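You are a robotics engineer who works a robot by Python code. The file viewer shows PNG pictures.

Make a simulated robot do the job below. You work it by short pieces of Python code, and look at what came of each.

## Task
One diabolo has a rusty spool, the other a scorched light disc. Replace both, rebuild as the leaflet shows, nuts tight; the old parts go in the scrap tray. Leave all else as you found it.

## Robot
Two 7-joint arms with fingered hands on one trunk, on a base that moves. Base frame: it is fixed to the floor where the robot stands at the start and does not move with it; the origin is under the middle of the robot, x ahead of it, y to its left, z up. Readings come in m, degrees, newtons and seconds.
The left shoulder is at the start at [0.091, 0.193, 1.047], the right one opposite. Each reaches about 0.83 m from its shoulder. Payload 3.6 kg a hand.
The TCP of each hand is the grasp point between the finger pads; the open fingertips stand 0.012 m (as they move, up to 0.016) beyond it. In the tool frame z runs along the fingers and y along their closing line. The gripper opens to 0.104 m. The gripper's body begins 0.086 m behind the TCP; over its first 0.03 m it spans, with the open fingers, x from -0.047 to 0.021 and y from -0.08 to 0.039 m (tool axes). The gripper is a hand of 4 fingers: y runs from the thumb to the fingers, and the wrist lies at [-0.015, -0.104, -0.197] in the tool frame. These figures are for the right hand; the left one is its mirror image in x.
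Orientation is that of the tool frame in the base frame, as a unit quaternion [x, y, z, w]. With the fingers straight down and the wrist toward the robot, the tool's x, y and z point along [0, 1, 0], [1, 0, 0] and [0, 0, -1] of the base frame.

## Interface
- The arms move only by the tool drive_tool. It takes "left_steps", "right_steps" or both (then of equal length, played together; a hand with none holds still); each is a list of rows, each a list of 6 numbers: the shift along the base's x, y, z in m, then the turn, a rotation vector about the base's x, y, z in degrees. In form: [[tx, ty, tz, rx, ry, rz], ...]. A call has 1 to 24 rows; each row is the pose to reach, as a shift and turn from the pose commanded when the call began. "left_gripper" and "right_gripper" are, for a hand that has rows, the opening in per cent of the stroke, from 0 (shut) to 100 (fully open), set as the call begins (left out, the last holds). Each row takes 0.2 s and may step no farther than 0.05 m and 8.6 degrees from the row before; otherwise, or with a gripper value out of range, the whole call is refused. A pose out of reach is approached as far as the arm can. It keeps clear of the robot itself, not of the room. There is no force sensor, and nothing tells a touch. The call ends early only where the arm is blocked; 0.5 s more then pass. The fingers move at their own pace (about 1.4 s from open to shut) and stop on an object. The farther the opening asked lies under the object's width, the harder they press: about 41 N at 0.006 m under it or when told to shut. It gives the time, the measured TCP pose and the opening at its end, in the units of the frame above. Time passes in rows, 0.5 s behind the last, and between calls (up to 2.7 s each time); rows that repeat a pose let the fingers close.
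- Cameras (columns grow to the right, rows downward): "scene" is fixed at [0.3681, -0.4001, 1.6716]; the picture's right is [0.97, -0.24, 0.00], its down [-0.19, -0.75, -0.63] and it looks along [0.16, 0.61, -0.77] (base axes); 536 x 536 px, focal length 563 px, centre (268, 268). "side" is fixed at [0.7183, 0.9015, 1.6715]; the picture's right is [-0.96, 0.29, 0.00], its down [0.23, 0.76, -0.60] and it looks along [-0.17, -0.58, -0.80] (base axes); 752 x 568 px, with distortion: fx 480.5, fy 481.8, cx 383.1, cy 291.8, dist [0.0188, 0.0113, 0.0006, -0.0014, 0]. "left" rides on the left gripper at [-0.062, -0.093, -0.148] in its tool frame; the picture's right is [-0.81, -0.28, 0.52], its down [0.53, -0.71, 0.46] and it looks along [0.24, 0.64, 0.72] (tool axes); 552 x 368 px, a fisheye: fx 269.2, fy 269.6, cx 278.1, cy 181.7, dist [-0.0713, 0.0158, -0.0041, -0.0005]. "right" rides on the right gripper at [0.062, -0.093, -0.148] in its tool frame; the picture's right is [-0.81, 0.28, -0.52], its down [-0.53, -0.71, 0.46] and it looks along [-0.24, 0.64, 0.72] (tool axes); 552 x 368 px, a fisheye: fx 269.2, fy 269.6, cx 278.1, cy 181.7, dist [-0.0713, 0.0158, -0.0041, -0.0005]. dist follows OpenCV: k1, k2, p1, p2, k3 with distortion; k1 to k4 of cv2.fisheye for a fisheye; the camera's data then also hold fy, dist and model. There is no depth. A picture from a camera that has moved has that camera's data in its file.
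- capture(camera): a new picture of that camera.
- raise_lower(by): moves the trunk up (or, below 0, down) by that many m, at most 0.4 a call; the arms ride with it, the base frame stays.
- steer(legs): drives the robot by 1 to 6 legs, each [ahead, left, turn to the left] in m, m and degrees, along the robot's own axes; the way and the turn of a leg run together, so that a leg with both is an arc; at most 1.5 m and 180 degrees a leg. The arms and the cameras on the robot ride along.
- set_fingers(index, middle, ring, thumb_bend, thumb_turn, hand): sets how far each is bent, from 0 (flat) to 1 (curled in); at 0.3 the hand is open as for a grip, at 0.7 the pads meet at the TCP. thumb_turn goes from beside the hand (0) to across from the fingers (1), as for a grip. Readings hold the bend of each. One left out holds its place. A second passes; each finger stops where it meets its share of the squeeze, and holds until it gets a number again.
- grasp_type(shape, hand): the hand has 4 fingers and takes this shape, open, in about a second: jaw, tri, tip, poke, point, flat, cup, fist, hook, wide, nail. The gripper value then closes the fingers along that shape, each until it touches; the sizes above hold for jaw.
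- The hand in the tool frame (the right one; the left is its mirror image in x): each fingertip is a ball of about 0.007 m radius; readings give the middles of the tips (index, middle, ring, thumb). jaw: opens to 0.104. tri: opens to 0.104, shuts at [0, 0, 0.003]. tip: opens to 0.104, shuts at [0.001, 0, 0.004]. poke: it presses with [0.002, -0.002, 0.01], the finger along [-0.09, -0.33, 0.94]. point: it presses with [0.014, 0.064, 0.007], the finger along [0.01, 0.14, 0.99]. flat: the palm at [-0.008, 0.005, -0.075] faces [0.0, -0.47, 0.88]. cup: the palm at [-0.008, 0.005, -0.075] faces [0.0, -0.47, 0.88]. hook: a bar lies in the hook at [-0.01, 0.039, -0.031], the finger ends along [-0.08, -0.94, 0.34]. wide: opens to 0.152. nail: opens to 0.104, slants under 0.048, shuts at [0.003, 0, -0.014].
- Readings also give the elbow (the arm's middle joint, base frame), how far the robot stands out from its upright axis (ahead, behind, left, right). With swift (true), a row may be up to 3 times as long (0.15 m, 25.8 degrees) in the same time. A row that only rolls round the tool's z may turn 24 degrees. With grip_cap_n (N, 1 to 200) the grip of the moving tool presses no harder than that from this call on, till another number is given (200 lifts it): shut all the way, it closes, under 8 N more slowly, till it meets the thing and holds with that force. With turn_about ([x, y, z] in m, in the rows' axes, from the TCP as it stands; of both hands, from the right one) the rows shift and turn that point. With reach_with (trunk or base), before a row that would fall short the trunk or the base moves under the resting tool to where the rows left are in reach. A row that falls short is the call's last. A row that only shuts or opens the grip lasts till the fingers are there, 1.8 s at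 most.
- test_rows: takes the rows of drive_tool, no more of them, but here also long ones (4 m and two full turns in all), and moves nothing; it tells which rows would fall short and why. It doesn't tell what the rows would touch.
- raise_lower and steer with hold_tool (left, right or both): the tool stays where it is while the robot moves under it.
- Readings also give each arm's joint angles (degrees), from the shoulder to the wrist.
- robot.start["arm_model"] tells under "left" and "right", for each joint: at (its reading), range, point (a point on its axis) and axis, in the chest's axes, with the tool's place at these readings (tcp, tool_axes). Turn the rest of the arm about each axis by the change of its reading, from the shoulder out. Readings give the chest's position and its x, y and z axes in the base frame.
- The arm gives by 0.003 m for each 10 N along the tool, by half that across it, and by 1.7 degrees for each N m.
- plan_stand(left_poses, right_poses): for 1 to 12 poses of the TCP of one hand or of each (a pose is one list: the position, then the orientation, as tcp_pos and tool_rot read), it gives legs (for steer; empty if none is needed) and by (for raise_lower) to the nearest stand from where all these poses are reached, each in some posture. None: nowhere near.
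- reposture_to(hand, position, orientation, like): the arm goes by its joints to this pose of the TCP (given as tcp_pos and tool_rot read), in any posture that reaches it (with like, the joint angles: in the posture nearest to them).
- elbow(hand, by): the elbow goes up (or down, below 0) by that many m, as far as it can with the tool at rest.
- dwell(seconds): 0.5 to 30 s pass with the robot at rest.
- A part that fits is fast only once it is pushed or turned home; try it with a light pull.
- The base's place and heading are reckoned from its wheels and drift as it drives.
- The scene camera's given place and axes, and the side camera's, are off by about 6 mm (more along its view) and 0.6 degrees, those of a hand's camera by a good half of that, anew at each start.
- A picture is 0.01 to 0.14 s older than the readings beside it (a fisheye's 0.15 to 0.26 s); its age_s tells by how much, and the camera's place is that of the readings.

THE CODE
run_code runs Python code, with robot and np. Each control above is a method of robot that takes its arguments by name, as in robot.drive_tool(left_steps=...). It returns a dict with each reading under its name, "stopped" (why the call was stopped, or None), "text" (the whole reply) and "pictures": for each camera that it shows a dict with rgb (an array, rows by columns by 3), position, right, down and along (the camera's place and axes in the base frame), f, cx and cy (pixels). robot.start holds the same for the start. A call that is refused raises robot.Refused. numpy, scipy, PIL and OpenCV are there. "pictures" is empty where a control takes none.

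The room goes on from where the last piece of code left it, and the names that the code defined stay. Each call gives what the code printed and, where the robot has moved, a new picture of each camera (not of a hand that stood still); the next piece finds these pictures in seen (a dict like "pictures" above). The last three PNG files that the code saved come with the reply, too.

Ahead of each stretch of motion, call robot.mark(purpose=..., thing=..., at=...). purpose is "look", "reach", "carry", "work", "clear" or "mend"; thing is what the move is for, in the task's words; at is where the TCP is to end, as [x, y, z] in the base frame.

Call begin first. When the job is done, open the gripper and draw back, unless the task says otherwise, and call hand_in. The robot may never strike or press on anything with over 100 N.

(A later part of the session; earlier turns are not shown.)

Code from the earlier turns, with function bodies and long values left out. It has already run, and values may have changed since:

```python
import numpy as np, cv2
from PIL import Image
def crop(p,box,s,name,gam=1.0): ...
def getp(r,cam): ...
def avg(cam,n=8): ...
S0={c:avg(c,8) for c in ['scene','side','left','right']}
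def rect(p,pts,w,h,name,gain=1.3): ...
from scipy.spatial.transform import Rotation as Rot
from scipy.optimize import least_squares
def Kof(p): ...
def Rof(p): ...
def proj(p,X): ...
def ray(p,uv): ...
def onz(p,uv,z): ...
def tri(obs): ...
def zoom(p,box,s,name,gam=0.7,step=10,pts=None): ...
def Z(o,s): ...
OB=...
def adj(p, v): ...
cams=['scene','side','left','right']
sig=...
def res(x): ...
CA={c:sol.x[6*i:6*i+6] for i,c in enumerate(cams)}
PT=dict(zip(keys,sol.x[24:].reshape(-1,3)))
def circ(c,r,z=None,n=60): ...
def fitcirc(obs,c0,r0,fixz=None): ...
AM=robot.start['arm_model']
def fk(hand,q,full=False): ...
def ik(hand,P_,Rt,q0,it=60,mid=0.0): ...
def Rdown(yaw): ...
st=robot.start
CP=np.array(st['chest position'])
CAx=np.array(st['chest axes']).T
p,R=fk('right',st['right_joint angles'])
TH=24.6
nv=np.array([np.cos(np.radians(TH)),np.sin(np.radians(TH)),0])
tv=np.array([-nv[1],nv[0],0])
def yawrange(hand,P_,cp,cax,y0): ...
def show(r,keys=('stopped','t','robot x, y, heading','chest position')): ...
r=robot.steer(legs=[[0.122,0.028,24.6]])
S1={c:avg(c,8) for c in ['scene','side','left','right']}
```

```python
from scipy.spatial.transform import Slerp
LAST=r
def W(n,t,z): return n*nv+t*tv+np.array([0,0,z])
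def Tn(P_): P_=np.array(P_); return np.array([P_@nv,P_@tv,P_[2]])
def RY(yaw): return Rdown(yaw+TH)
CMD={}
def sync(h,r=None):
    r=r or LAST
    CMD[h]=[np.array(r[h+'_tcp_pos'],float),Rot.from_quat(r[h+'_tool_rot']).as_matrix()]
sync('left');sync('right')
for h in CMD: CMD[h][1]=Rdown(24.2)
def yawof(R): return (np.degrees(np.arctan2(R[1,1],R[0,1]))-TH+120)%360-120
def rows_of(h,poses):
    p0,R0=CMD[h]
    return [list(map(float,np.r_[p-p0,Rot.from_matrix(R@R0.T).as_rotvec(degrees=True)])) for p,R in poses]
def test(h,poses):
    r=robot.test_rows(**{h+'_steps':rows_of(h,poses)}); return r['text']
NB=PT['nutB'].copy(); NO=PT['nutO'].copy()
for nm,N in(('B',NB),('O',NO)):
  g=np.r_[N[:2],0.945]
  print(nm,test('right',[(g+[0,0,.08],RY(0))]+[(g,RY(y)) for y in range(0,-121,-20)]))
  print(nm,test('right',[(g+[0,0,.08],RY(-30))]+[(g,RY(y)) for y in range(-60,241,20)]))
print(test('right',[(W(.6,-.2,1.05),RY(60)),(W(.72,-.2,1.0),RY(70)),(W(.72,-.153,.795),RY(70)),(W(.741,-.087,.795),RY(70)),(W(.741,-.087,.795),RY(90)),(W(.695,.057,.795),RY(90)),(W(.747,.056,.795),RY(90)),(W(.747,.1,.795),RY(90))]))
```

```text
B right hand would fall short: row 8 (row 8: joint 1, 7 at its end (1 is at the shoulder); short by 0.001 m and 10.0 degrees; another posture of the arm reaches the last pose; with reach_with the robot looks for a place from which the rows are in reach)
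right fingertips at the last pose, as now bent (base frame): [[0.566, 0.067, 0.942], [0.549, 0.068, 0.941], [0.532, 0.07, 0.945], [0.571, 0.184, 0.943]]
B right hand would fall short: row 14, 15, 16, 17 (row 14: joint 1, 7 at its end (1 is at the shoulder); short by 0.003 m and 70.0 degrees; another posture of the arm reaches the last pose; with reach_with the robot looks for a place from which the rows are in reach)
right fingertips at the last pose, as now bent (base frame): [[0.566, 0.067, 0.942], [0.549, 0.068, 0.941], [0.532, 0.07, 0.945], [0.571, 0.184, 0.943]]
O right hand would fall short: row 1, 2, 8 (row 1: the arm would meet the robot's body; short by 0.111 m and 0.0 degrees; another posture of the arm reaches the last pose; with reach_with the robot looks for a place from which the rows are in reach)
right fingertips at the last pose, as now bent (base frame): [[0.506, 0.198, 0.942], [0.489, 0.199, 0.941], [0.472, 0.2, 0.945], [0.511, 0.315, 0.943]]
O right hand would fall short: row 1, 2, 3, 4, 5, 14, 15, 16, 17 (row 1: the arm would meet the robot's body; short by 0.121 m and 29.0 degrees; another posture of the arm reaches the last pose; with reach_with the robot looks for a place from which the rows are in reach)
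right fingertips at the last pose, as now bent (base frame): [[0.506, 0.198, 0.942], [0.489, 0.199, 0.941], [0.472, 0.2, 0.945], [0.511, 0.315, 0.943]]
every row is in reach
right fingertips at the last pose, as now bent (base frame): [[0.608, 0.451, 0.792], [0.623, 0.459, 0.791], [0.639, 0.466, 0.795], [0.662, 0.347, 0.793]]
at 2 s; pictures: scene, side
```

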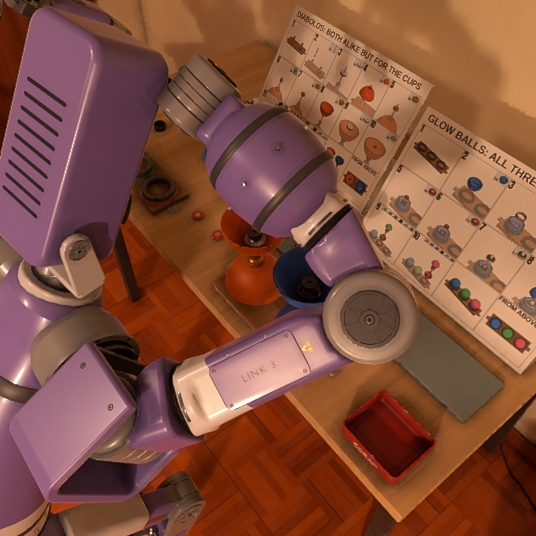

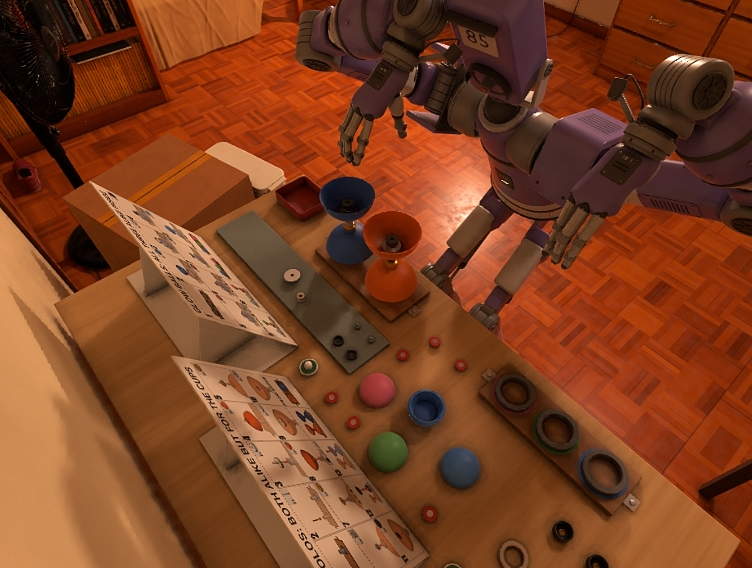

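```python
def brief(r,hands=('right',)):
    global LAST
    LAST=r
    s=f"t={r['t']} stopped={r['stopped']}"
    for h in hands:
        p=np.array(r[h+'_tcp_pos']); R=Rot.from_quat(r[h+'_tool_rot']).as_matrix()
        s+=f"\n {h}: T={Tn(p)} yaw={yawof(R):.1f} err(mm,T)={np.round(Tn(p-CMD[h][0])*1000,1)} roterr={np.round(Tn(Rot.from_matrix(R@CMD[h][1].T).as_rotvec(degrees=True)),2)} w={r[h+'_gripper_width']} q={r[h+'_joint angles']} elbow={Tn(r[h+'_elbow'])}\n   tips={r[h+'_fingertips']} bend={r[h+'_bend']}"
    print(s)
def path(h,wps,v=0.035,w=8.0,ease=True,start=None,rollw=None):
    """wps: list of (pos,R[,v]); returns poses sampled with per-row step limits, corners rounded by sampling"""
    p0,R0=start or CMD[h]
    segs=[];T=[0]
    for wp in wps:
        p,R=wp[0],wp[1]; vv=wp[2] if len(wp)>2 else v
        ang=np.degrees(Rot.from_matrix(R@R0.T).magnitude())
        d=max(np.linalg.norm(p-p0)/vv,ang/(rollw or w),1e-3)
        segs.append((p0,R0,p,R)); T.append(T[-1]+d); p0,R0=p,R
    out=[]
    for (a,Ra,b,Rb),d in zip(segs,np.diff(T)):
        n=max(1,int(np.ceil(d-0.02)))
        rv=Rot.from_matrix(Rb@Ra.T).as_rotvec()
        for i in range(1,n+1):
            f=i/n; out.append((a+(b-a)*f,Rot.from_rotvec(rv*f).as_matrix()@Ra))
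    return out
def run(h,poses,grip=None,quiet=False,**kw):
    r=None
    for i in range(0,len(poses),24):
        ch=poses[i:i+24]; a={h+'_steps':rows_of(h,ch)}; a.update(kw)
        if grip is not None and i==0: a[h+'_gripper']=float(grip)
        r=robot.drive_tool(**a)
        CMD[h]=[ch[-1][0].copy(),ch[-1][1].copy()]
        if r['stopped']:
            print('STOPPED',r['text'][:600]); brief(r,(h,)); sync(h,r); raise RuntimeError('stopped')
    global LAST; LAST=r
    if not quiet: brief(r,(h,))
    return r
def go(h,wps,grip=None,v=0.035,quiet=False,**kw): return run(h,path(h,wps,v),grip,quiet,**kw)
def pct(w): return w/0.104*100
robot.mark(purpose='reach',thing='nut of the blue diabolo',at=[float(NB[0]),float(NB[1]),0.945])
r=robot.grasp_type(shape='tri',hand='right'); brief(r)
r=go('right',[(np.r_[NB[:2],1.0]+[0,0,.03],RY(-20)),(np.r_[NB[:2],0.995],RY(-30))],grip=pct(0.045))
```

```text
t=2.9 stopped=None
 right: T=[ 0.5399 -0.0486  1.123 ] yaw=-0.4 err(mm,T)=[0.  0.  0.2] roterr=[0.   0.   0.04] w=0.1018 q=[152.0, 28.7, -61.4, 114.4, 91.1, -115.2, 83.7] elbow=[ 0.4616 -0.3179  1.1862]
   tips=[[0.0092, 0.0578, 0.0027], [-0.0082, 0.0593, 0.004], [-0.0259, -0.008, -0.0506], [0.0001, -0.0594, 0.0018]] bend=[0.31, 0.3, 0.92, 0.3, 0.97]
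t=4.6 stopped=None
 right: T=[ 0.5683 -0.123   0.995 ] yaw=-30.1 err(mm,T)=[ 1.1 -2.5  0. ] roterr=[ 0.25 -0.04 -0.11] w=0.0411 q=[150.4, 40.0, -84.9, 128.5, 84.3, -111.0, 112.7] elbow=[ 0.4429 -0.3694  1.16  ]
   tips=[[0.0079, 0.0283, 0.0038], [-0.0097, 0.0275, 0.0042], [-0.025, -0.007, -0.0553], [-0.0008, -0.0281, 0.0034]] bend=[0.54, 0.54, 0.95, 0.55, 1.0]
at 5 s; pictures: scene, right, side
```

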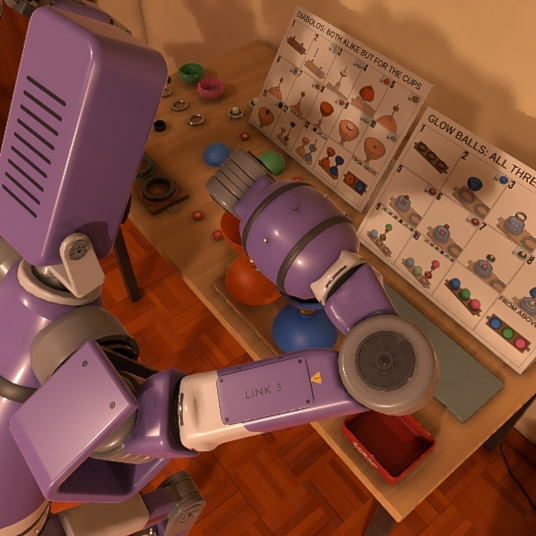

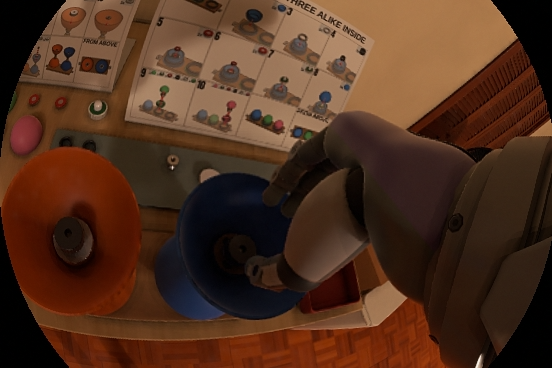

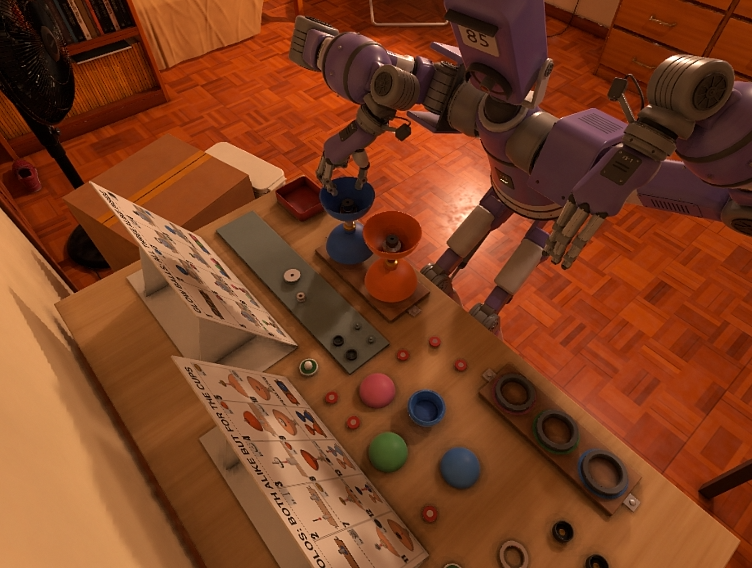

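```python
S2=avg('right',8); S2s=avg('side',6)
r=robot.capture(camera='right'); print({k:v for k,v in r.items() if k not in('pictures','text')})
q=adj(S2,CA['right']); print({k:np.round(proj(q,PT[k])[0],1) for k in('nutO','nutB','ringA','ringB','spool','led')})
zoom(S2,(170,160,330,325),8,'a.png',gam=0.5,pts=np.r_[proj(q,circ(NB,.0127,n=20))])
zoom(S2,(20,90,200,290),7,'b.png',gam=0.55)
zoom(S2s,(300,110,430,270),8,'c.png',gam=0.6)
```

```text
{'stopped': None, 'taken': ''}
{'nutO': array([ 67.3, 239.1]), 'nutB': array([244.3, 248.5]), 'ringA': array([ 61.3, 146.3]), 'ringB': array([ 85.1, 149.3]), 'spool': array([170.1, 159.4]), 'led': array([ 93.1, 106.8])}
at 5 s; pictures: a.png, b.png, c.png
```

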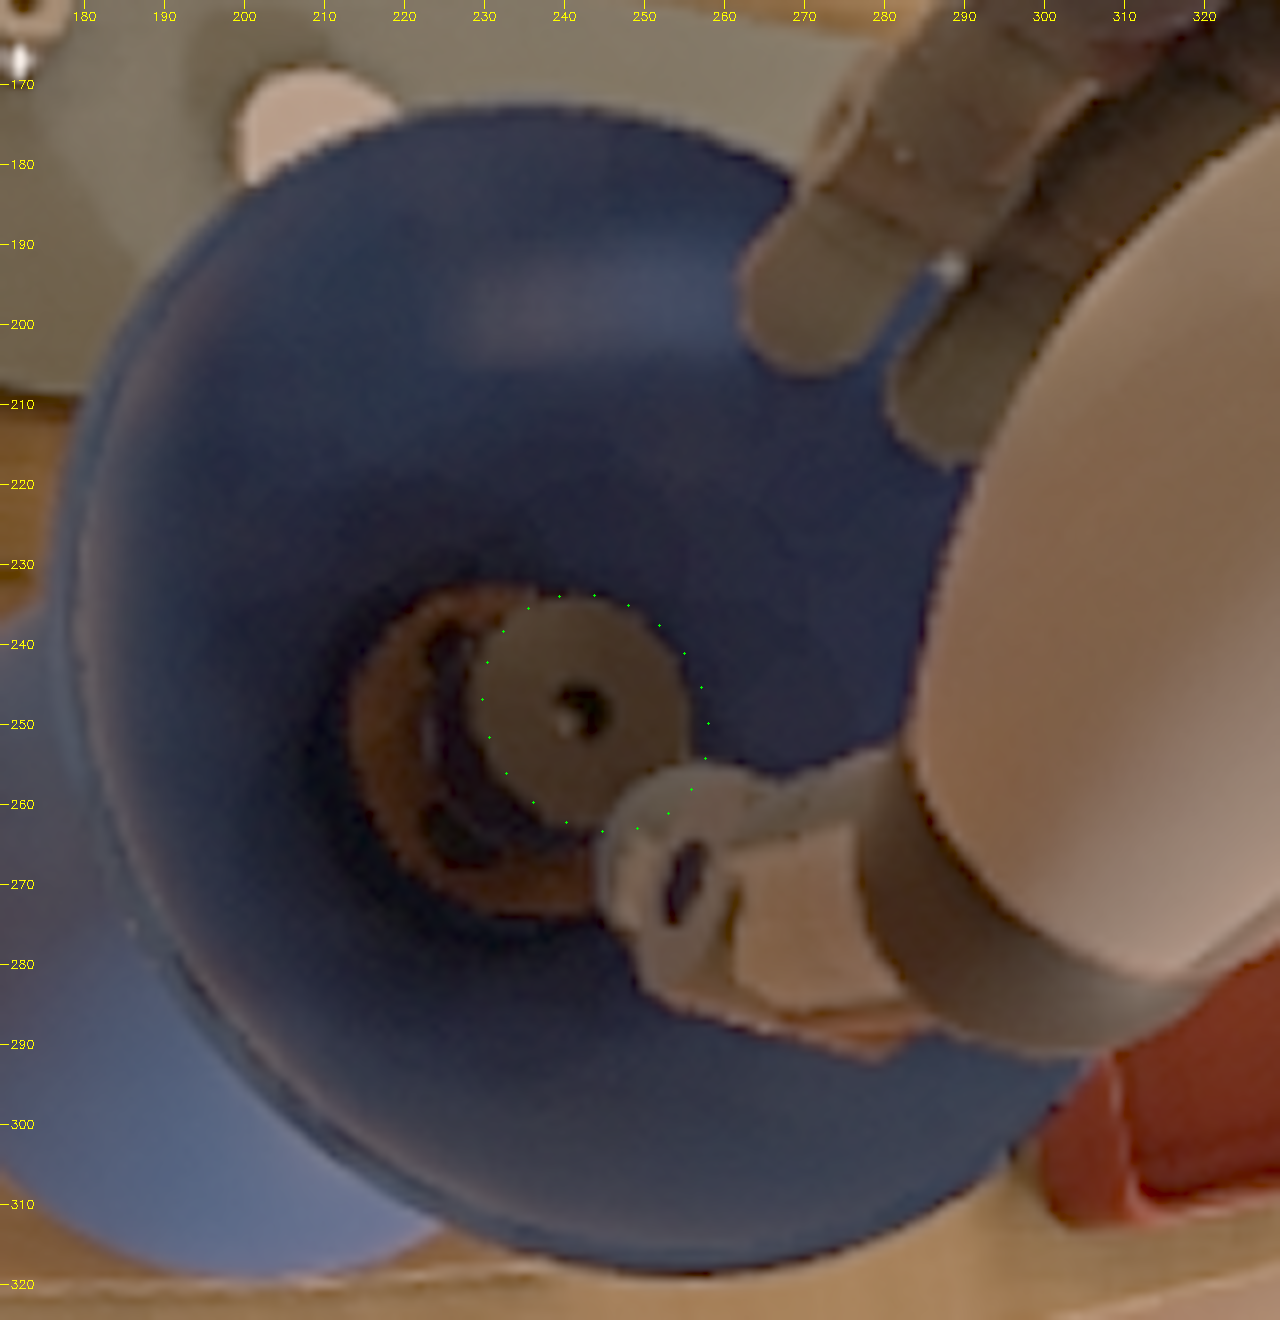

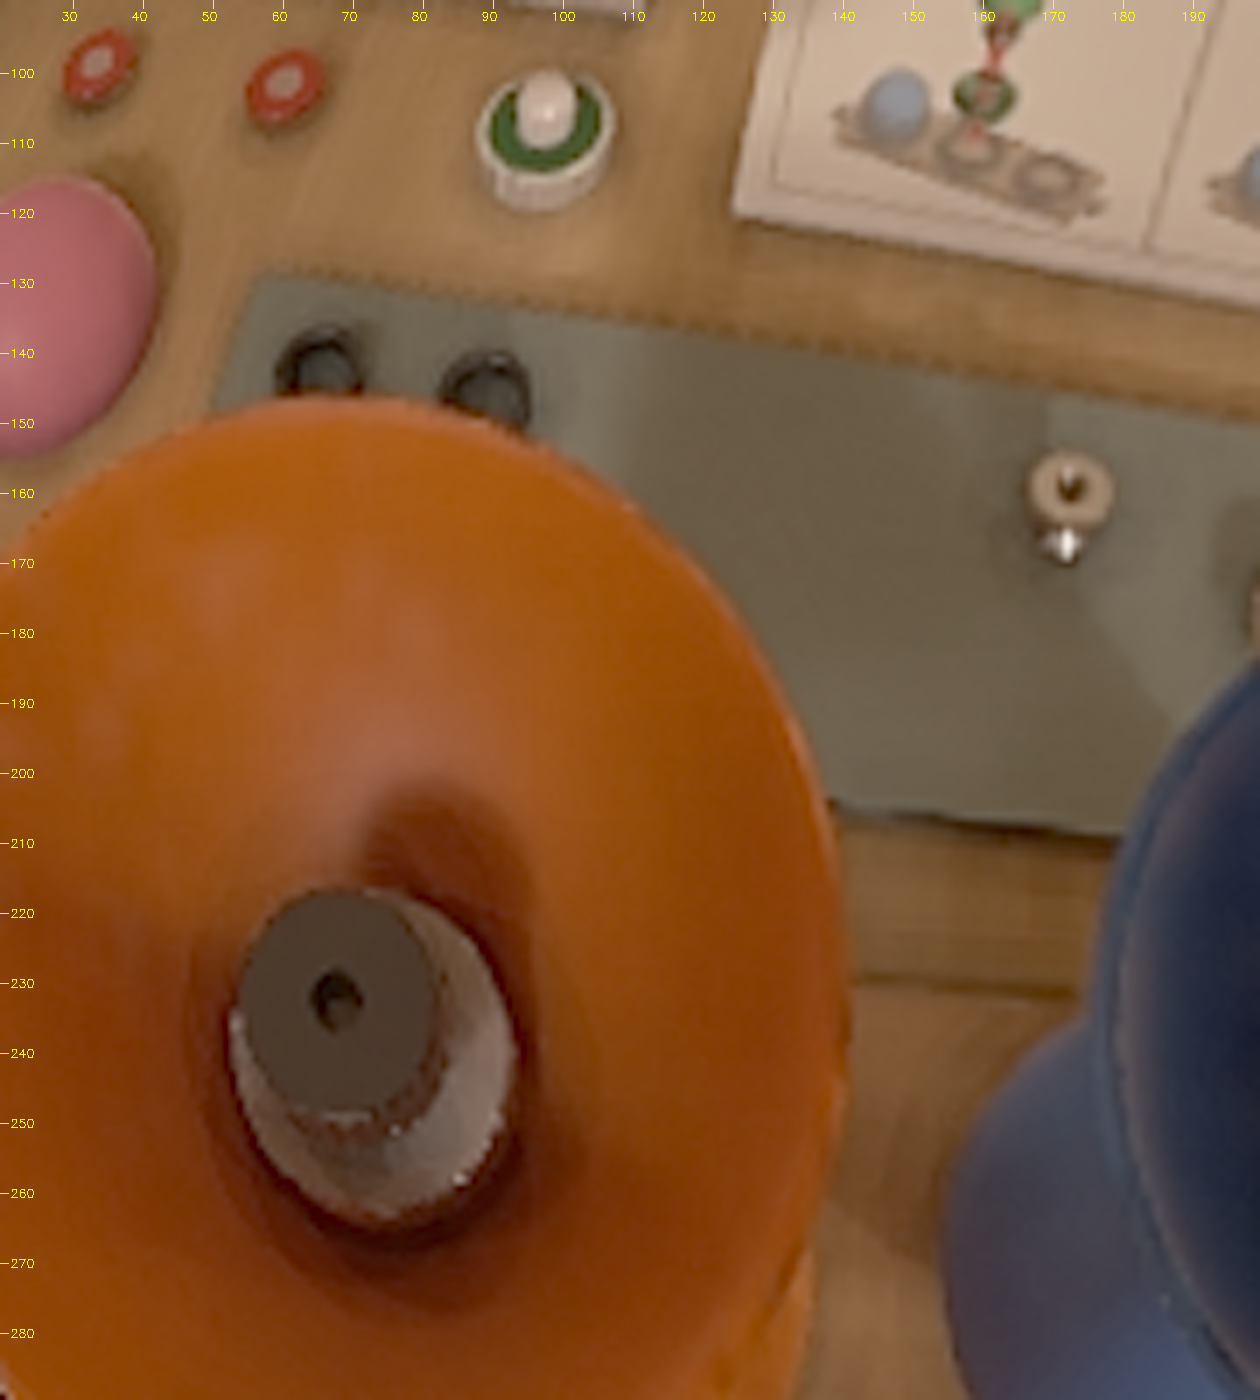

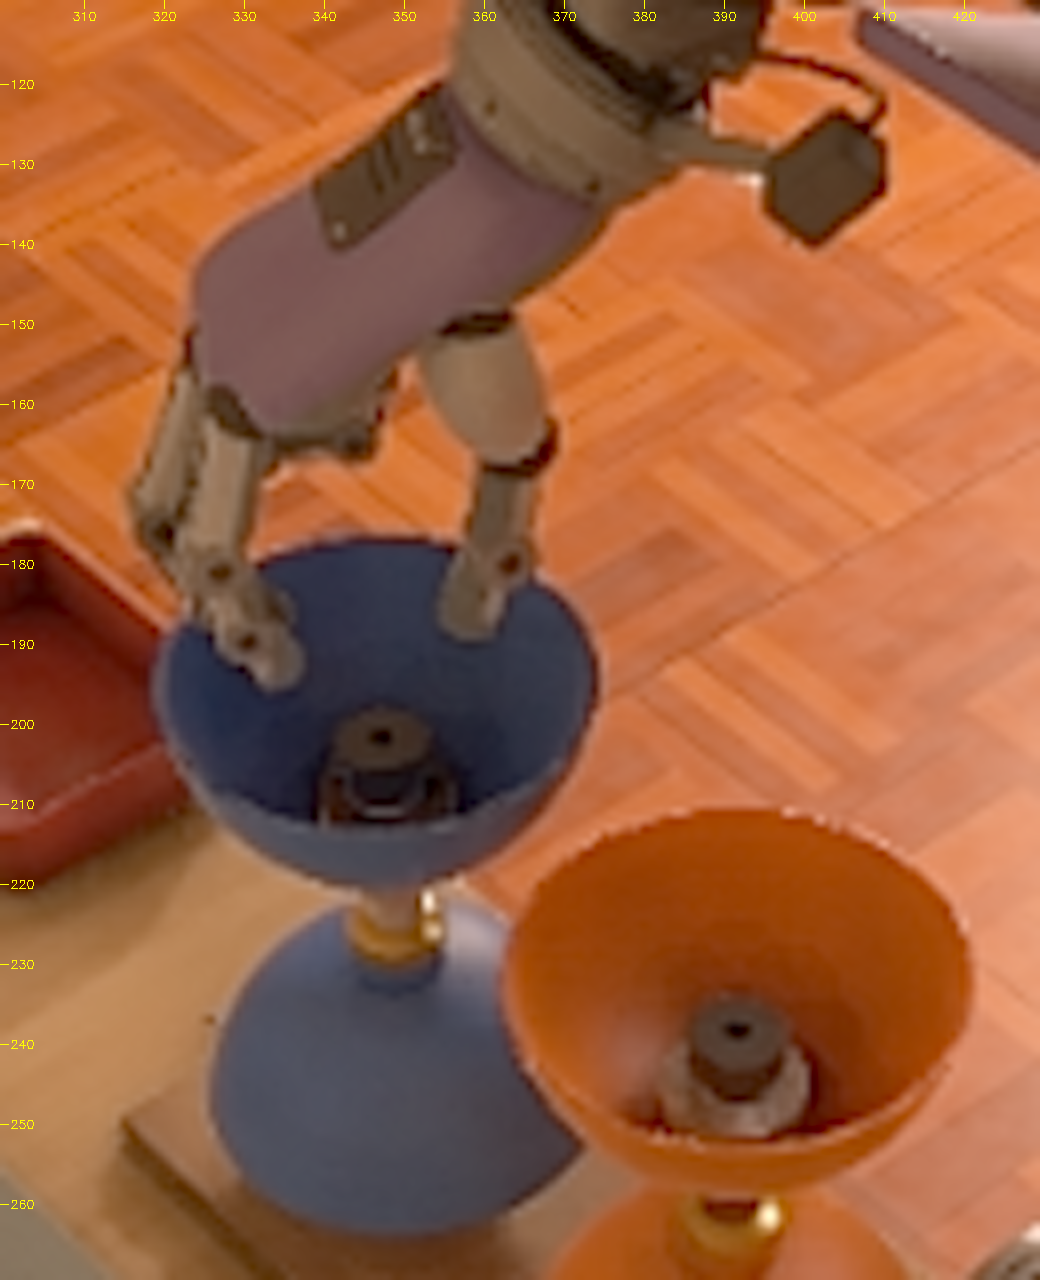

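```python
def toolpose_from_cam(p,h):
    sx=1 if h=='right' else -1
    Rc=Rof(p); M=MOUNT[h]
    Rt=Rc.T@M[1]; return p['position']-Rt@M[0],Rt
MOUNT={}
for h in('left','right'):
    Rs=[];ps=[]
    for p,rr in((S0[h],robot.start),):
        Rt=Rot.from_quat(rr[h+'_tool_rot']).as_matrix(); tp=np.array(rr[h+'_tcp_pos'])
        MOUNT[h]=(Rt.T@(p['position']-tp),Rof(p)@Rt)
    print(MOUNT[h])
for nm,p in(('S1',S1['right']),('S2',S2),('seen',seen['right'])):
    tp,Rt=toolpose_from_cam(p,'right'); print(nm,Tn(tp),yawof(Rt),Rt[:,2],p['position'])
p,R=fk('right',LAST['right_joint angles']); print(Tn(np.array(LAST['chest position'])+np.array(LAST['chest axes']).T@p),LAST['robot x, y, heading'],LAST['chest position'])
```

```text
(array([-0.063 , -0.0943, -0.1485]), array([[-0.8117, -0.2727,  0.5166],
       [ 0.531 , -0.713 ,  0.4579],
       [ 0.2435,  0.6459,  0.7235]]))
(array([ 0.061 , -0.092 , -0.1476]), array([[-0.81  ,  0.2748, -0.518 ],
       [-0.5326, -0.7142,  0.454 ],
       [-0.2452,  0.6436,  0.725 ]]))
S1 [ 0.5386 -0.0478  1.1235] -0.4216960469056801 [-0.0001 -0.0001 -1.    ] [0.4007 0.1987 1.2711]
S2 [ 0.5679 -0.1196  0.9974] -30.092177591359842 [ 0.0008  0.0046 -0.9999] [0.4803 0.1965 1.1452]
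seen [ 0.5679 -0.1196  0.9974] -30.092177591359842 [ 0.0008  0.0046 -0.9999] [0.4803 0.1965 1.1452]
[ 0.5668 -0.1222  0.998 ] [0.1121, 0.0559, 24.2] [0.1778, 0.0844, 1.061]
at 5 s; pictures: none, as the robot has not moved
```

```python
a=Z((105,130),8); b=Z((370,40),8); c_=Z((170,160),8); e_=Z((20,90),7)
VIEWS={'scene':(S0['scene'],'scene',0),'side':(S0['side'],'side',0),'left':(S0['left'],'left',0),'right':(S0['right'],'right',0),
 'r1':(S1['right'],'right',1),'l1':(S1['left'],'left',1),'r2':(S2,'right',1)}
for k,v in dict(nutO=a(461,752),ringA=a(463,243),ringB=a(599,333),spool=a(1060,627),led=a(722,108),cell1=a(86,334),matFL=a(430,128)).items(): OB[k]['r1']=v
for k,v in dict(nutO=b(912,588),nutB=b(1226,317),ringA=b(288,713),ringB=b(399,638),led=b(226,486),cell1=b(260,1040),cell2=b(341,1290),matFL=b(168,718),matNL=b(370,965),boltL=b(651,1180),pinA=b(392,828),pinB=b(505,750)).items(): OB[k]['l1']=v
for k,v in dict(nutB=c_(580,711),nutO=e_(336,999),spool=e_(1070,487),led=e_(546,104),matFL=e_(258,272)).items(): OB[k]['r2']=v
TIPS=[('r2',[0.0079,0.0283,0.0038],c_(808,305)),('r2',[-0.0097,0.0275,0.0042],c_(957,398))]
NOM={'right':np.array([0.062,-0.093,-0.148]),'left':np.array([-0.062,-0.093,-0.148])}
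for h in NOM:
    sx=1 if h=='right' else -1
    M=np.array([[-0.81,0.28*sx,-0.52*sx],[-0.53*sx,-0.71,0.46],[-0.24*sx,0.64,0.72]])
    U,_,V=np.linalg.svd(M); MOUNT[h]=(NOM[h],U@V)
def toolcam(p,h):
    q=dict(p); q['position']=MOUNT[h][0]; q['right'],q['down'],q['along']=MOUNT[h][1]; return q
def drift(p,v):
    # maps a camera given in the old frame into the new (odometry) frame
    q=dict(p); R=Rot.from_rotvec([0,0,v[2]]).as_matrix(); c=np.array([.55,.2,0])
    q['position']=R@(p['position']-c)+c+[v[0],v[1],0]; q['right'],q['down'],q['along']=Rof(p)@R.T; return q
def BA(verbose=True):
    global CA,DR,PT,CV
    keys=list(OB); vs=[v for v in VIEWS if VIEWS[v][1] in('left','right')]
    X0=np.array([PT[k] if k in PT else tri([(CV[c],uv) for c,uv in OB[k].items()])[0] for k in keys]); n0=27+6*len(vs)
    def cams_(x):
        C={}
        for v,(p,c,dr) in VIEWS.items():
            if v in vs: i=vs.index(v); p=adj(p,x[27+6*i:33+6*i])
            q=adj(p,x[6*cams.index(c):][:6]); C[v]=q if dr else drift(q,x[24:27])
        return C
    def res(x):
        C=cams_(x); X=x[n0:].reshape(-1,3); r=[]
        for v in VIEWS:
            ks=[i for i,k in enumerate(keys) if v in OB[k]]
            w=np.array([0.25 if keys[i] in('nutO','nutB','disc','spool') else 0.6 for i in ks])
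            r+=list(((proj(C[v],X[ks])-np.array([OB[keys[i]][v] for i in ks]))/w[:,None]).ravel())
        for v,tp,uv in TIPS:
            h=VIEWS[v][1]; r+=list((proj(adj(toolcam(VIEWS[v][0],h),x[6*cams.index(h):][:6]),tp)[0]-uv)/1.5)
        for i,c in enumerate(cams): r+=list(x[6*i:6*i+6]/sig[c])
        r+=list(x[24:27]/[.004,.004,.008])
        r+=list((x[27:n0].reshape(-1,6)/([.0007]*3+[np.radians(.12)]*3)).ravel())
        return np.array(r)
    sol=least_squares(res,np.r_[np.zeros(n0),X0.ravel()],loss='soft_l1',f_scale=2,x_scale=0.01)
    x=sol.x; CA={c:x[6*i:6*i+6] for i,c in enumerate(cams)}; DR=x[24:27]; CV=cams_(x); PT=dict(zip(keys,x[n0:].reshape(-1,3)))
    if verbose:
        for c in cams: print(c,CA[c][:3],np.degrees(CA[c][3:]))
        print('drift',DR[:2],np.degrees(DR[2]),'cost',sol.cost)
        for i,v in enumerate(vs): print(v,x[27+6*i:30+6*i]*1000,np.degrees(x[30+6*i:33+6*i]))
        for k in keys: print(k,Tn(PT[k]),{c:tuple(np.round(proj(CV[c],PT[k])[0]-uv,1).tolist()) for c,uv in OB[k].items()})
        for v,tp,uv in TIPS: print(proj(adj(toolcam(VIEWS[v][0],VIEWS[v][1]),CA[VIEWS[v][1]]),tp)[0]-uv)
BA()
```

```text
scene [-0.0004  0.0023  0.0027] [-0.0542 -0.1009 -0.501 ]
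side [-0.0008  0.0015  0.0001] [-0.0728 -0.0439 -0.0249]
left [-0.0009  0.0013  0.0015] [-0.1706 -0.0156  0.1247]
right [0.0042 0.0002 0.0025] [-0.08    0.0991 -0.0663]
drift [ 0.0016 -0.0001] -0.7424313384078695 cost 39.90196616615479
left [-0.0372  0.1624  0.074 ] [-0.1057 -0.0003  0.0099]
right [0.0634 0.074  0.1983] [-0.0885  0.038   0.0797]
r1 [-0.2254 -0.5077  0.1522] [-0.1129  0.1258  0.1618]
l1 [-0.0748 -0.005   0.0068] [ 0.0614 -0.0033  0.018 ]
r2 [ 0.67    0.3013 -0.2036] [ 0.275  -0.1361 -0.7218]
nutO [0.5708 0.0223 0.9499] {'left': (-0.1, -0.4), 'scene': (0.1, -0.1), 'side': (-0.2, 0.0), 'right': (0.1, 0.0), 'r1': (-0.2, -0.3), 'l1': (-0.1, 0.1), 'r2': (0.0, 0.3)}
nutB [ 0.5688 -0.1221  0.9502] {'left': (0.0, 0.3), 'scene': (-0.2, 0.1), 'side': (0.1, 0.0), 'right': (-0.0, -0.1), 'l1': (0.2, -0.0), 'r2': (0.1, -0.2)}
disc [ 0.721  -0.1565  0.7933] {'left': (-0.0, 0.1), 'scene': (0.0, -0.0), 'side': (-0.0, -0.1)}
spool [ 0.7441 -0.0913  0.7974] {'scene': (0.0, 0.0), 'side': (-0.0, -0.0), 'r1': (-0.0, 0.3), 'r2': (-0.1, -0.2)}
ringA [0.7524 0.098  0.7881] {'left': (0.2, 0.2), 'scene': (0.0, -0.3), 'side': (0.1, 0.1), 'r1': (0.3, 0.0), 'l1': (0.1, -0.0)}
ringB [0.752  0.053  0.7876] {'left': (0.1, -0.1), 'scene': (-0.1, -0.3), 'side': (0.1, 0.2), 'r1': (0.2, 0.3), 'l1': (0.0, 0.0)}
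pinA [0.6994 0.0984 0.7887] {'left': (0.1, 0.1), 'side': (0.0, 0.0), 'l1': (-0.0, -0.1)}
led [0.8351 0.0586 0.7922] {'left': (-0.2, 0.3), 'scene': (0.3, -0.4), 'side': (0.1, -0.0), 'right': (0.1, -0.1), 'r1': (0.9, 0.5), 'l1': (0.2, 0.4), 'r2': (-0.5, 0.0)}
cell1 [0.6708 0.1683 0.7829] {'left': (0.1, 0.2), 'side': (0.2, -0.1), 'r1': (0.5, -0.3), 'l1': (0.1, 0.2)}
cell2 [0.5972 0.1903 0.7828] {'left': (0.3, 0.2), 'right': (0.1, -0.2), 'l1': (-0.1, -0.1)}
matFL [0.7816 0.1269 0.7817] {'left': (0.2, -0.2), 'scene': (-0.1, 0.1), 'side': (-0.2, -0.0), 'r1': (0.4, 0.0), 'l1': (-0.2, -0.1), 'r2': (-0.6, 0.1)}
matNL [0.6726 0.1278 0.7802] {'left': (0.0, 0.4), 'side': (-0.0, 0.0), 'l1': (0.1, -0.3)}
matFR [ 0.7746 -0.4141  0.7846] {'left': (-0.8, -0.5), 'scene': (-0.2, 0.4), 'right': (-0.1, -0.0)}
matNR [ 0.6656 -0.4118  0.7834] {'left': (-0.2, -0.2), 'scene': (-0.1, 0.1), 'right': (-0.0, 0.0)}
tab [ 0.4726 -0.4499  0.7755] {'left': (0.9, 0.1), 'scene': (0.8, -0.6), 'right': (-0.3, 0.9)}
stNR [ 0.506  -0.1901  0.7874] {'left': (0.2, 0.1), 'scene': (0.2, -0.2), 'right': (-0.0, 0.1)}
stNL [0.5099 0.0898 0.7819] {'left': (0.1, 0.1), 'right': (0.0, -0.1)}
stFR [ 0.6299 -0.1898  0.7832] {'scene': (-0.1, 0.0), 'side': (-0.2, -0.0)}
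boltL [0.5716 0.1021 0.7787] {'left': (-0.2, -0.2), 'side': (0.2, -0.1), 'right': (0.2, 0.2), 'l1': (-0.1, 0.0)}
boltR [ 0.5665 -0.2028  0.7798] {'scene': (-0.1, 0.2), 'right': (0.0, -0.2)}
pinB [0.6994 0.0543 0.7904] {'side': (0.2, 0.1), 'scene': (-0.3, 0.6), 'l1': (-0.4, -0.9)}
[-0.0363 -0.462 ]
[-0.2502  0.9759]
at 5 s; pictures: none, as the robot has not moved
```

```python
NB=PT['nutB'].copy(); NO=PT['nutO'].copy()
def ov(p,box,s,name,circs,gam=0.5,n=40):
    c=zoom(p,box,s,None,gam=gam,step=0)
    cols=[(0,255,0),(255,255,0),(0,255,255),(255,0,255),(255,255,255),(255,128,0),(255,0,0),(100,150,255)]
    for i,pts in enumerate(circs):
        for u,v in proj(p,pts): cv2.circle(c,(int(round((u-box[0]+.5)*s-.5)),int(round((v-box[1]+.5)*s-.5))),1,cols[i%8],-1)
    if name: Image.fromarray(c).save(name)
    return c
def around(p,X,hw): 
    u,v=proj(p,X)[0]; u=int(np.clip(u,hw,p['rgb'].shape[1]-hw)); v=int(np.clip(v,hw,p['rgb'].shape[0]-hw)); return (u-hw,v-hw,u+hw,v+hw)
def cs(N): return [circ(N,.0125,n=30),circ(N,.0125,N[2]-.012,n=30),circ(N,.02,N[2]-.015,n=40)]
def tile(ims,name,cols=2):
    h=max(i.shape[0] for i in ims); w=max(i.shape[1] for i in ims); rows=(len(ims)+cols-1)//cols
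    o=np.zeros((rows*h,cols*w,3),np.uint8)
    for k,i in enumerate(ims): o[k//cols*h:k//cols*h+i.shape[0],k%cols*w:k%cols*w+i.shape[1]]=i
    Image.fromarray(o).save(name)
tile([ov(CV['r2'],around(CV['r2'],NB-[0,0,.008],32),10,None,cs(NB),0.45),ov(CV['r2'],around(CV['r2'],NO-[0,0,.008],32),10,None,cs(NO)),
 ov(CV['scene'],around(CV['scene'],NB-[0,0,.008],20),16,None,cs(NB),0.45),ov(CV['scene'],around(CV['scene'],NO-[0,0,.008],20),16,None,cs(NO))],'a.png')
q=adj(toolcam(S2,'right'),CA['right'])
for dz in(.044,.046,.048): print(dz,onz(q,OB['nutB']['r2'],dz))
print(toolpose_from_cam(adj(CV['r2'],-CA['right']),'right'))
```

```text
0.044 [ 0.0014 -0.0007  0.044 ]
0.046 [0.0008 0.0002 0.046 ]
0.048 [0.0002 0.0011 0.048 ]
(array([0.567 , 0.1256, 0.9975]), array([[ 0.0866,  0.9962, -0.0027],
       [ 0.9962, -0.0866, -0.0028],
       [-0.003 , -0.0023, -0.9999]]))
at 5 s; pictures: a.png
```

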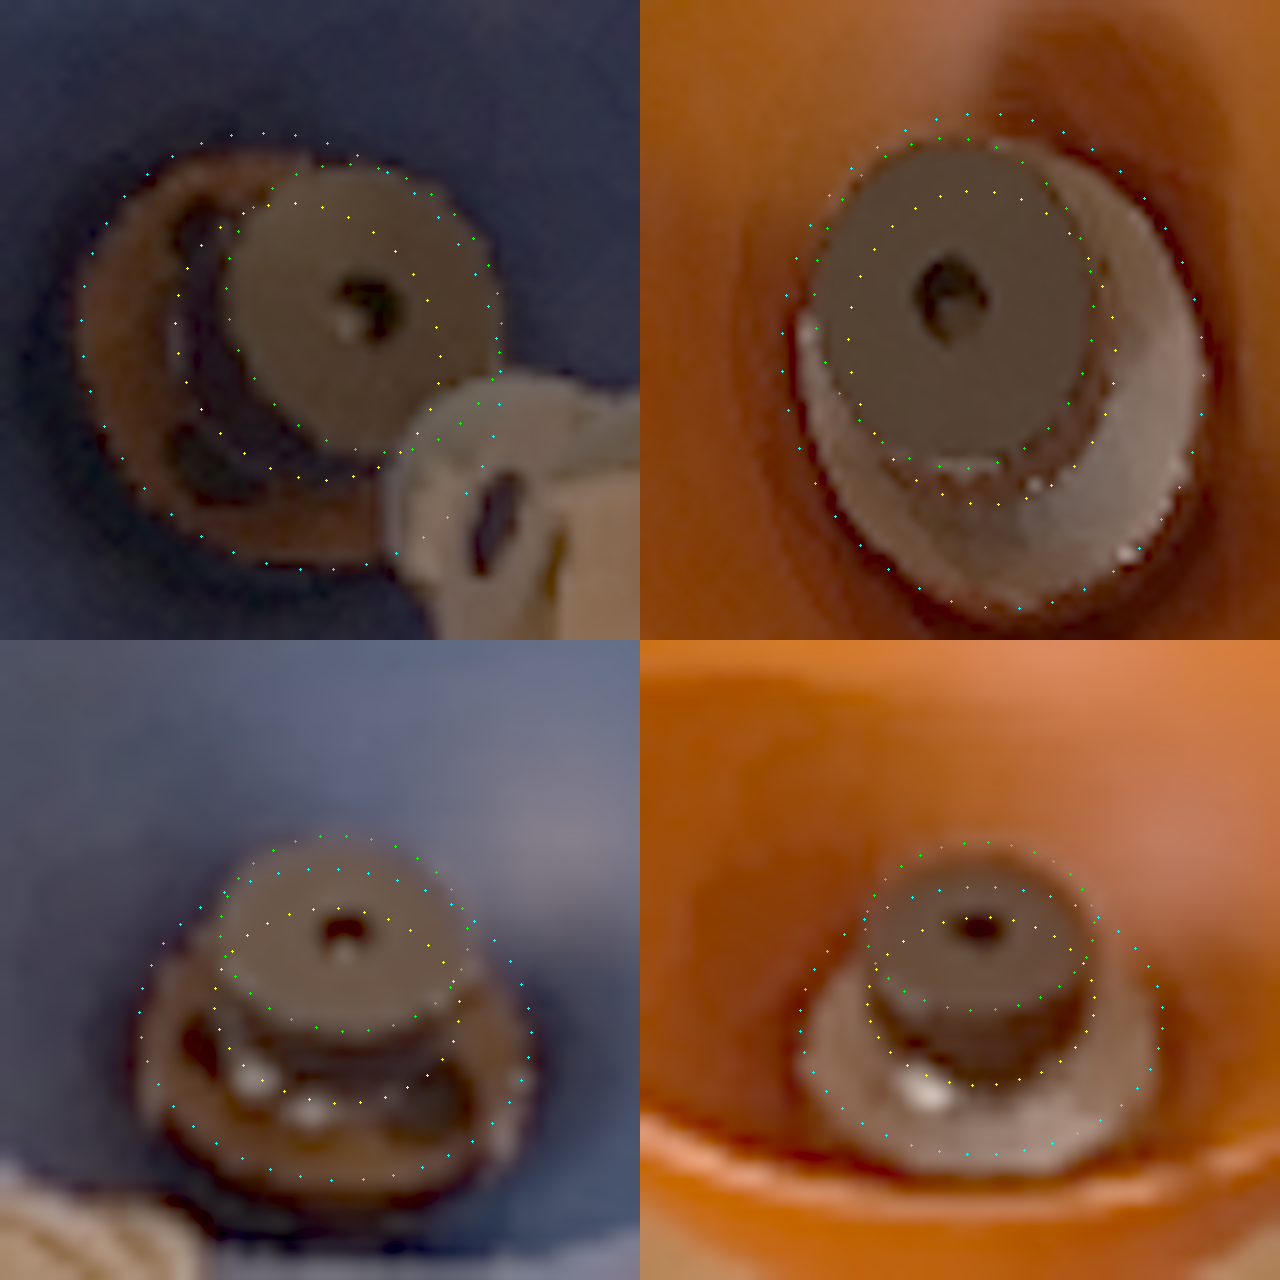

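```python
def tshift(h,d): return CMD[h][0]+CMD[h][1]@np.array(d,float)
def tc(p,h): return adj(toolcam(p,h),CA[h])
def tov(p,h,circs,name='a.png',hw=60,s=10,c=(0,0,0),gam=0.5):
    q=tc(p,h); return ov(q,around(q,c,hw),s,name,circs,gam)
p1=tshift('right',[.0012,-.0008,0.0475])
r=go('right',[(p1+[0,0,.012],RY(-30),.02),(p1,RY(-30),.012)],grip=pct(0.040))
S3=avg('right',6)
tips=np.array(LAST['right_fingertips'])
_=tov(S3,'right',[circ([-.0007,.001,-.001],.0125),circ([-.0007,.001,.0155],.02),tips])
```

```text
t=5.6 stopped=None
 right: T=[ 0.5671 -0.1189  0.948 ] yaw=-30.0 err(mm,T)=[-0.1  0.2  0.5] roterr=[ 0.25 -0.04 -0.03] w=0.0393 q=[148.5, 39.8, -92.2, 132.6, 79.3, -106.0, 117.8] elbow=[ 0.4494 -0.3701  1.1462]
   tips=[[0.0091, 0.0267, 0.0041], [-0.0081, 0.027, 0.0036], [-0.025, -0.007, -0.0553], [-0.0008, -0.0281, 0.0034]] bend=[0.55, 0.55, 0.95, 0.55, 1.0]
at 6 s; pictures: scene, right, side, a.png
```

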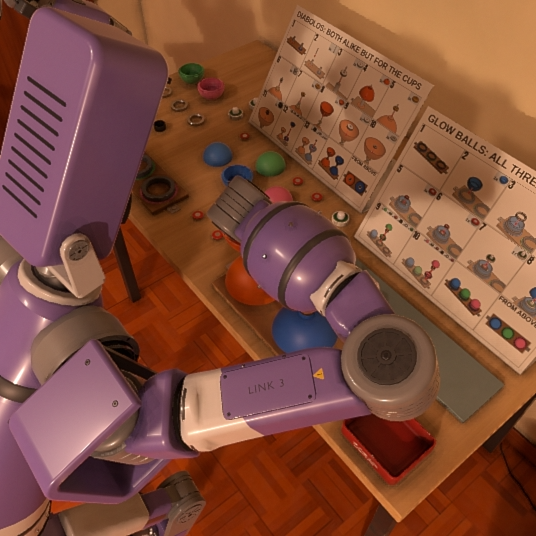

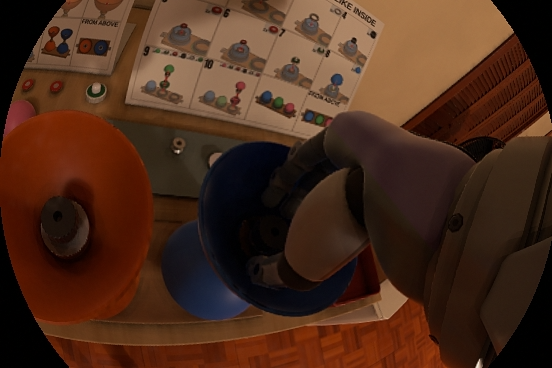

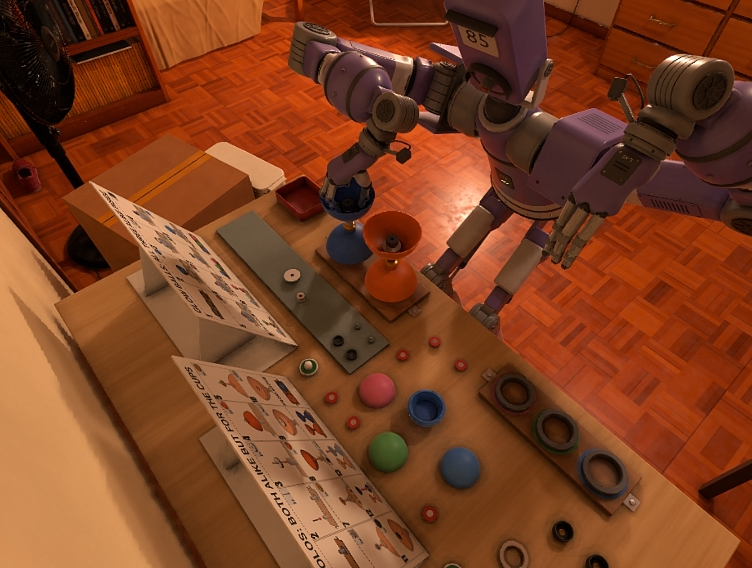

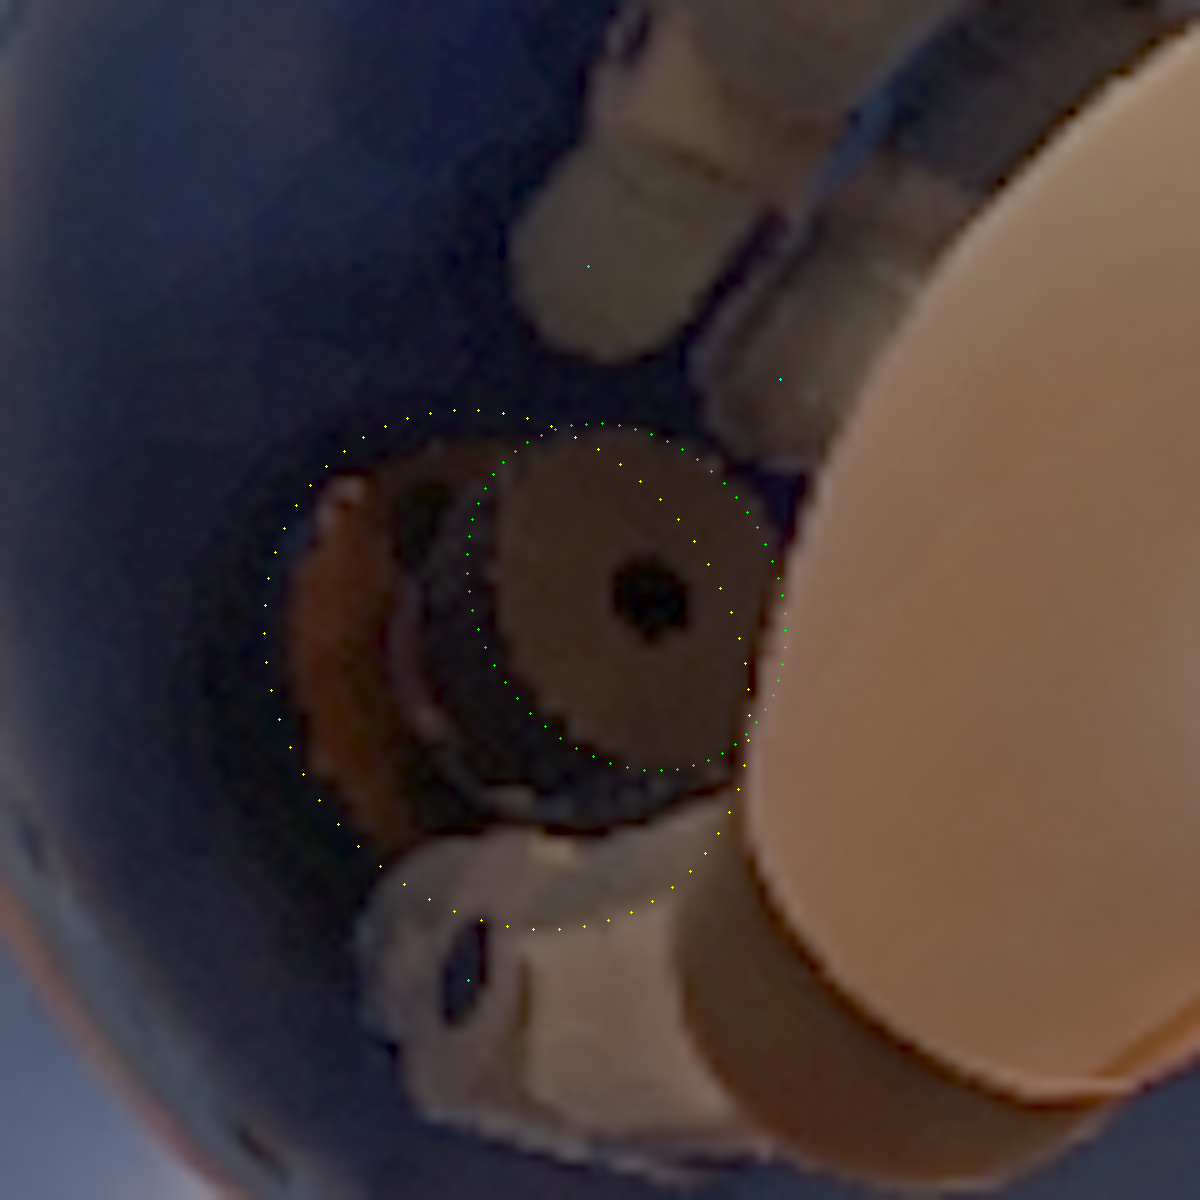

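```python
q=tc(S3,'right'); bx=around(q,(0,0,0),60); zz=Z(bx[:2],10); uvn=zz(651,598)
for dz in(0,-.001,-.002,-.003): print(dz,onz(q,uvn,dz))
p1=tshift('right',[-.0008,.0002,0])
robot.mark(purpose='work',thing='nut of the blue diabolo',at=list(map(float,p1)))
r=run('right',[(p1,RY(-30))]*3,grip=0,grip_cap_n=35)
S4=avg('right',6)
tips=np.array(LAST['right_fingertips'])
def tri_center(tips):
    P3=np.array(tips)[[0,1,3],:2]; A=2*(P3[1:]-P3[0]); b=(P3[1:]**2).sum(1)-(P3[0]**2).sum(); c=np.linalg.solve(A,b); return c,np.linalg.norm(P3[0]-c)
print(tri_center(tips))
_=tov(S4,'right',[circ([-.0007,.001,-.001],.0125),circ([-.0007,.001,.0155],.02),tips])
```

```text
0 [-0.0026  0.0022  0.    ]
-0.001 [-0.0022  0.0015 -0.001 ]
-0.002 [-0.0018  0.0009 -0.002 ]
-0.003 [-0.0014  0.0003 -0.003 ]
t=7.3 stopped=None
 right: T=[ 0.5667 -0.1205  0.9484] yaw=-30.0 err(mm,T)=[-0.2 -0.6  0.9] roterr=[ 0.25 -0.04 -0.03] w=0.0157 q=[148.5, 40.1, -92.2, 132.7, 79.2, -106.0, 117.6] elbow=[ 0.4477 -0.3696  1.1469]
   tips=[[0.0103, 0.0106, 0.0034], [-0.0105, 0.0157, 0.0044], [-0.0247, -0.0072, -0.06], [0.0011, -0.0162, 0.0027]] bend=[0.68, 0.63, 0.98, 0.62, 1.0]
(array([-0.0033,  0.0003]), np.float64(0.01704113794603059))
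at 7 s; pictures: scene, right, side, a.png
```

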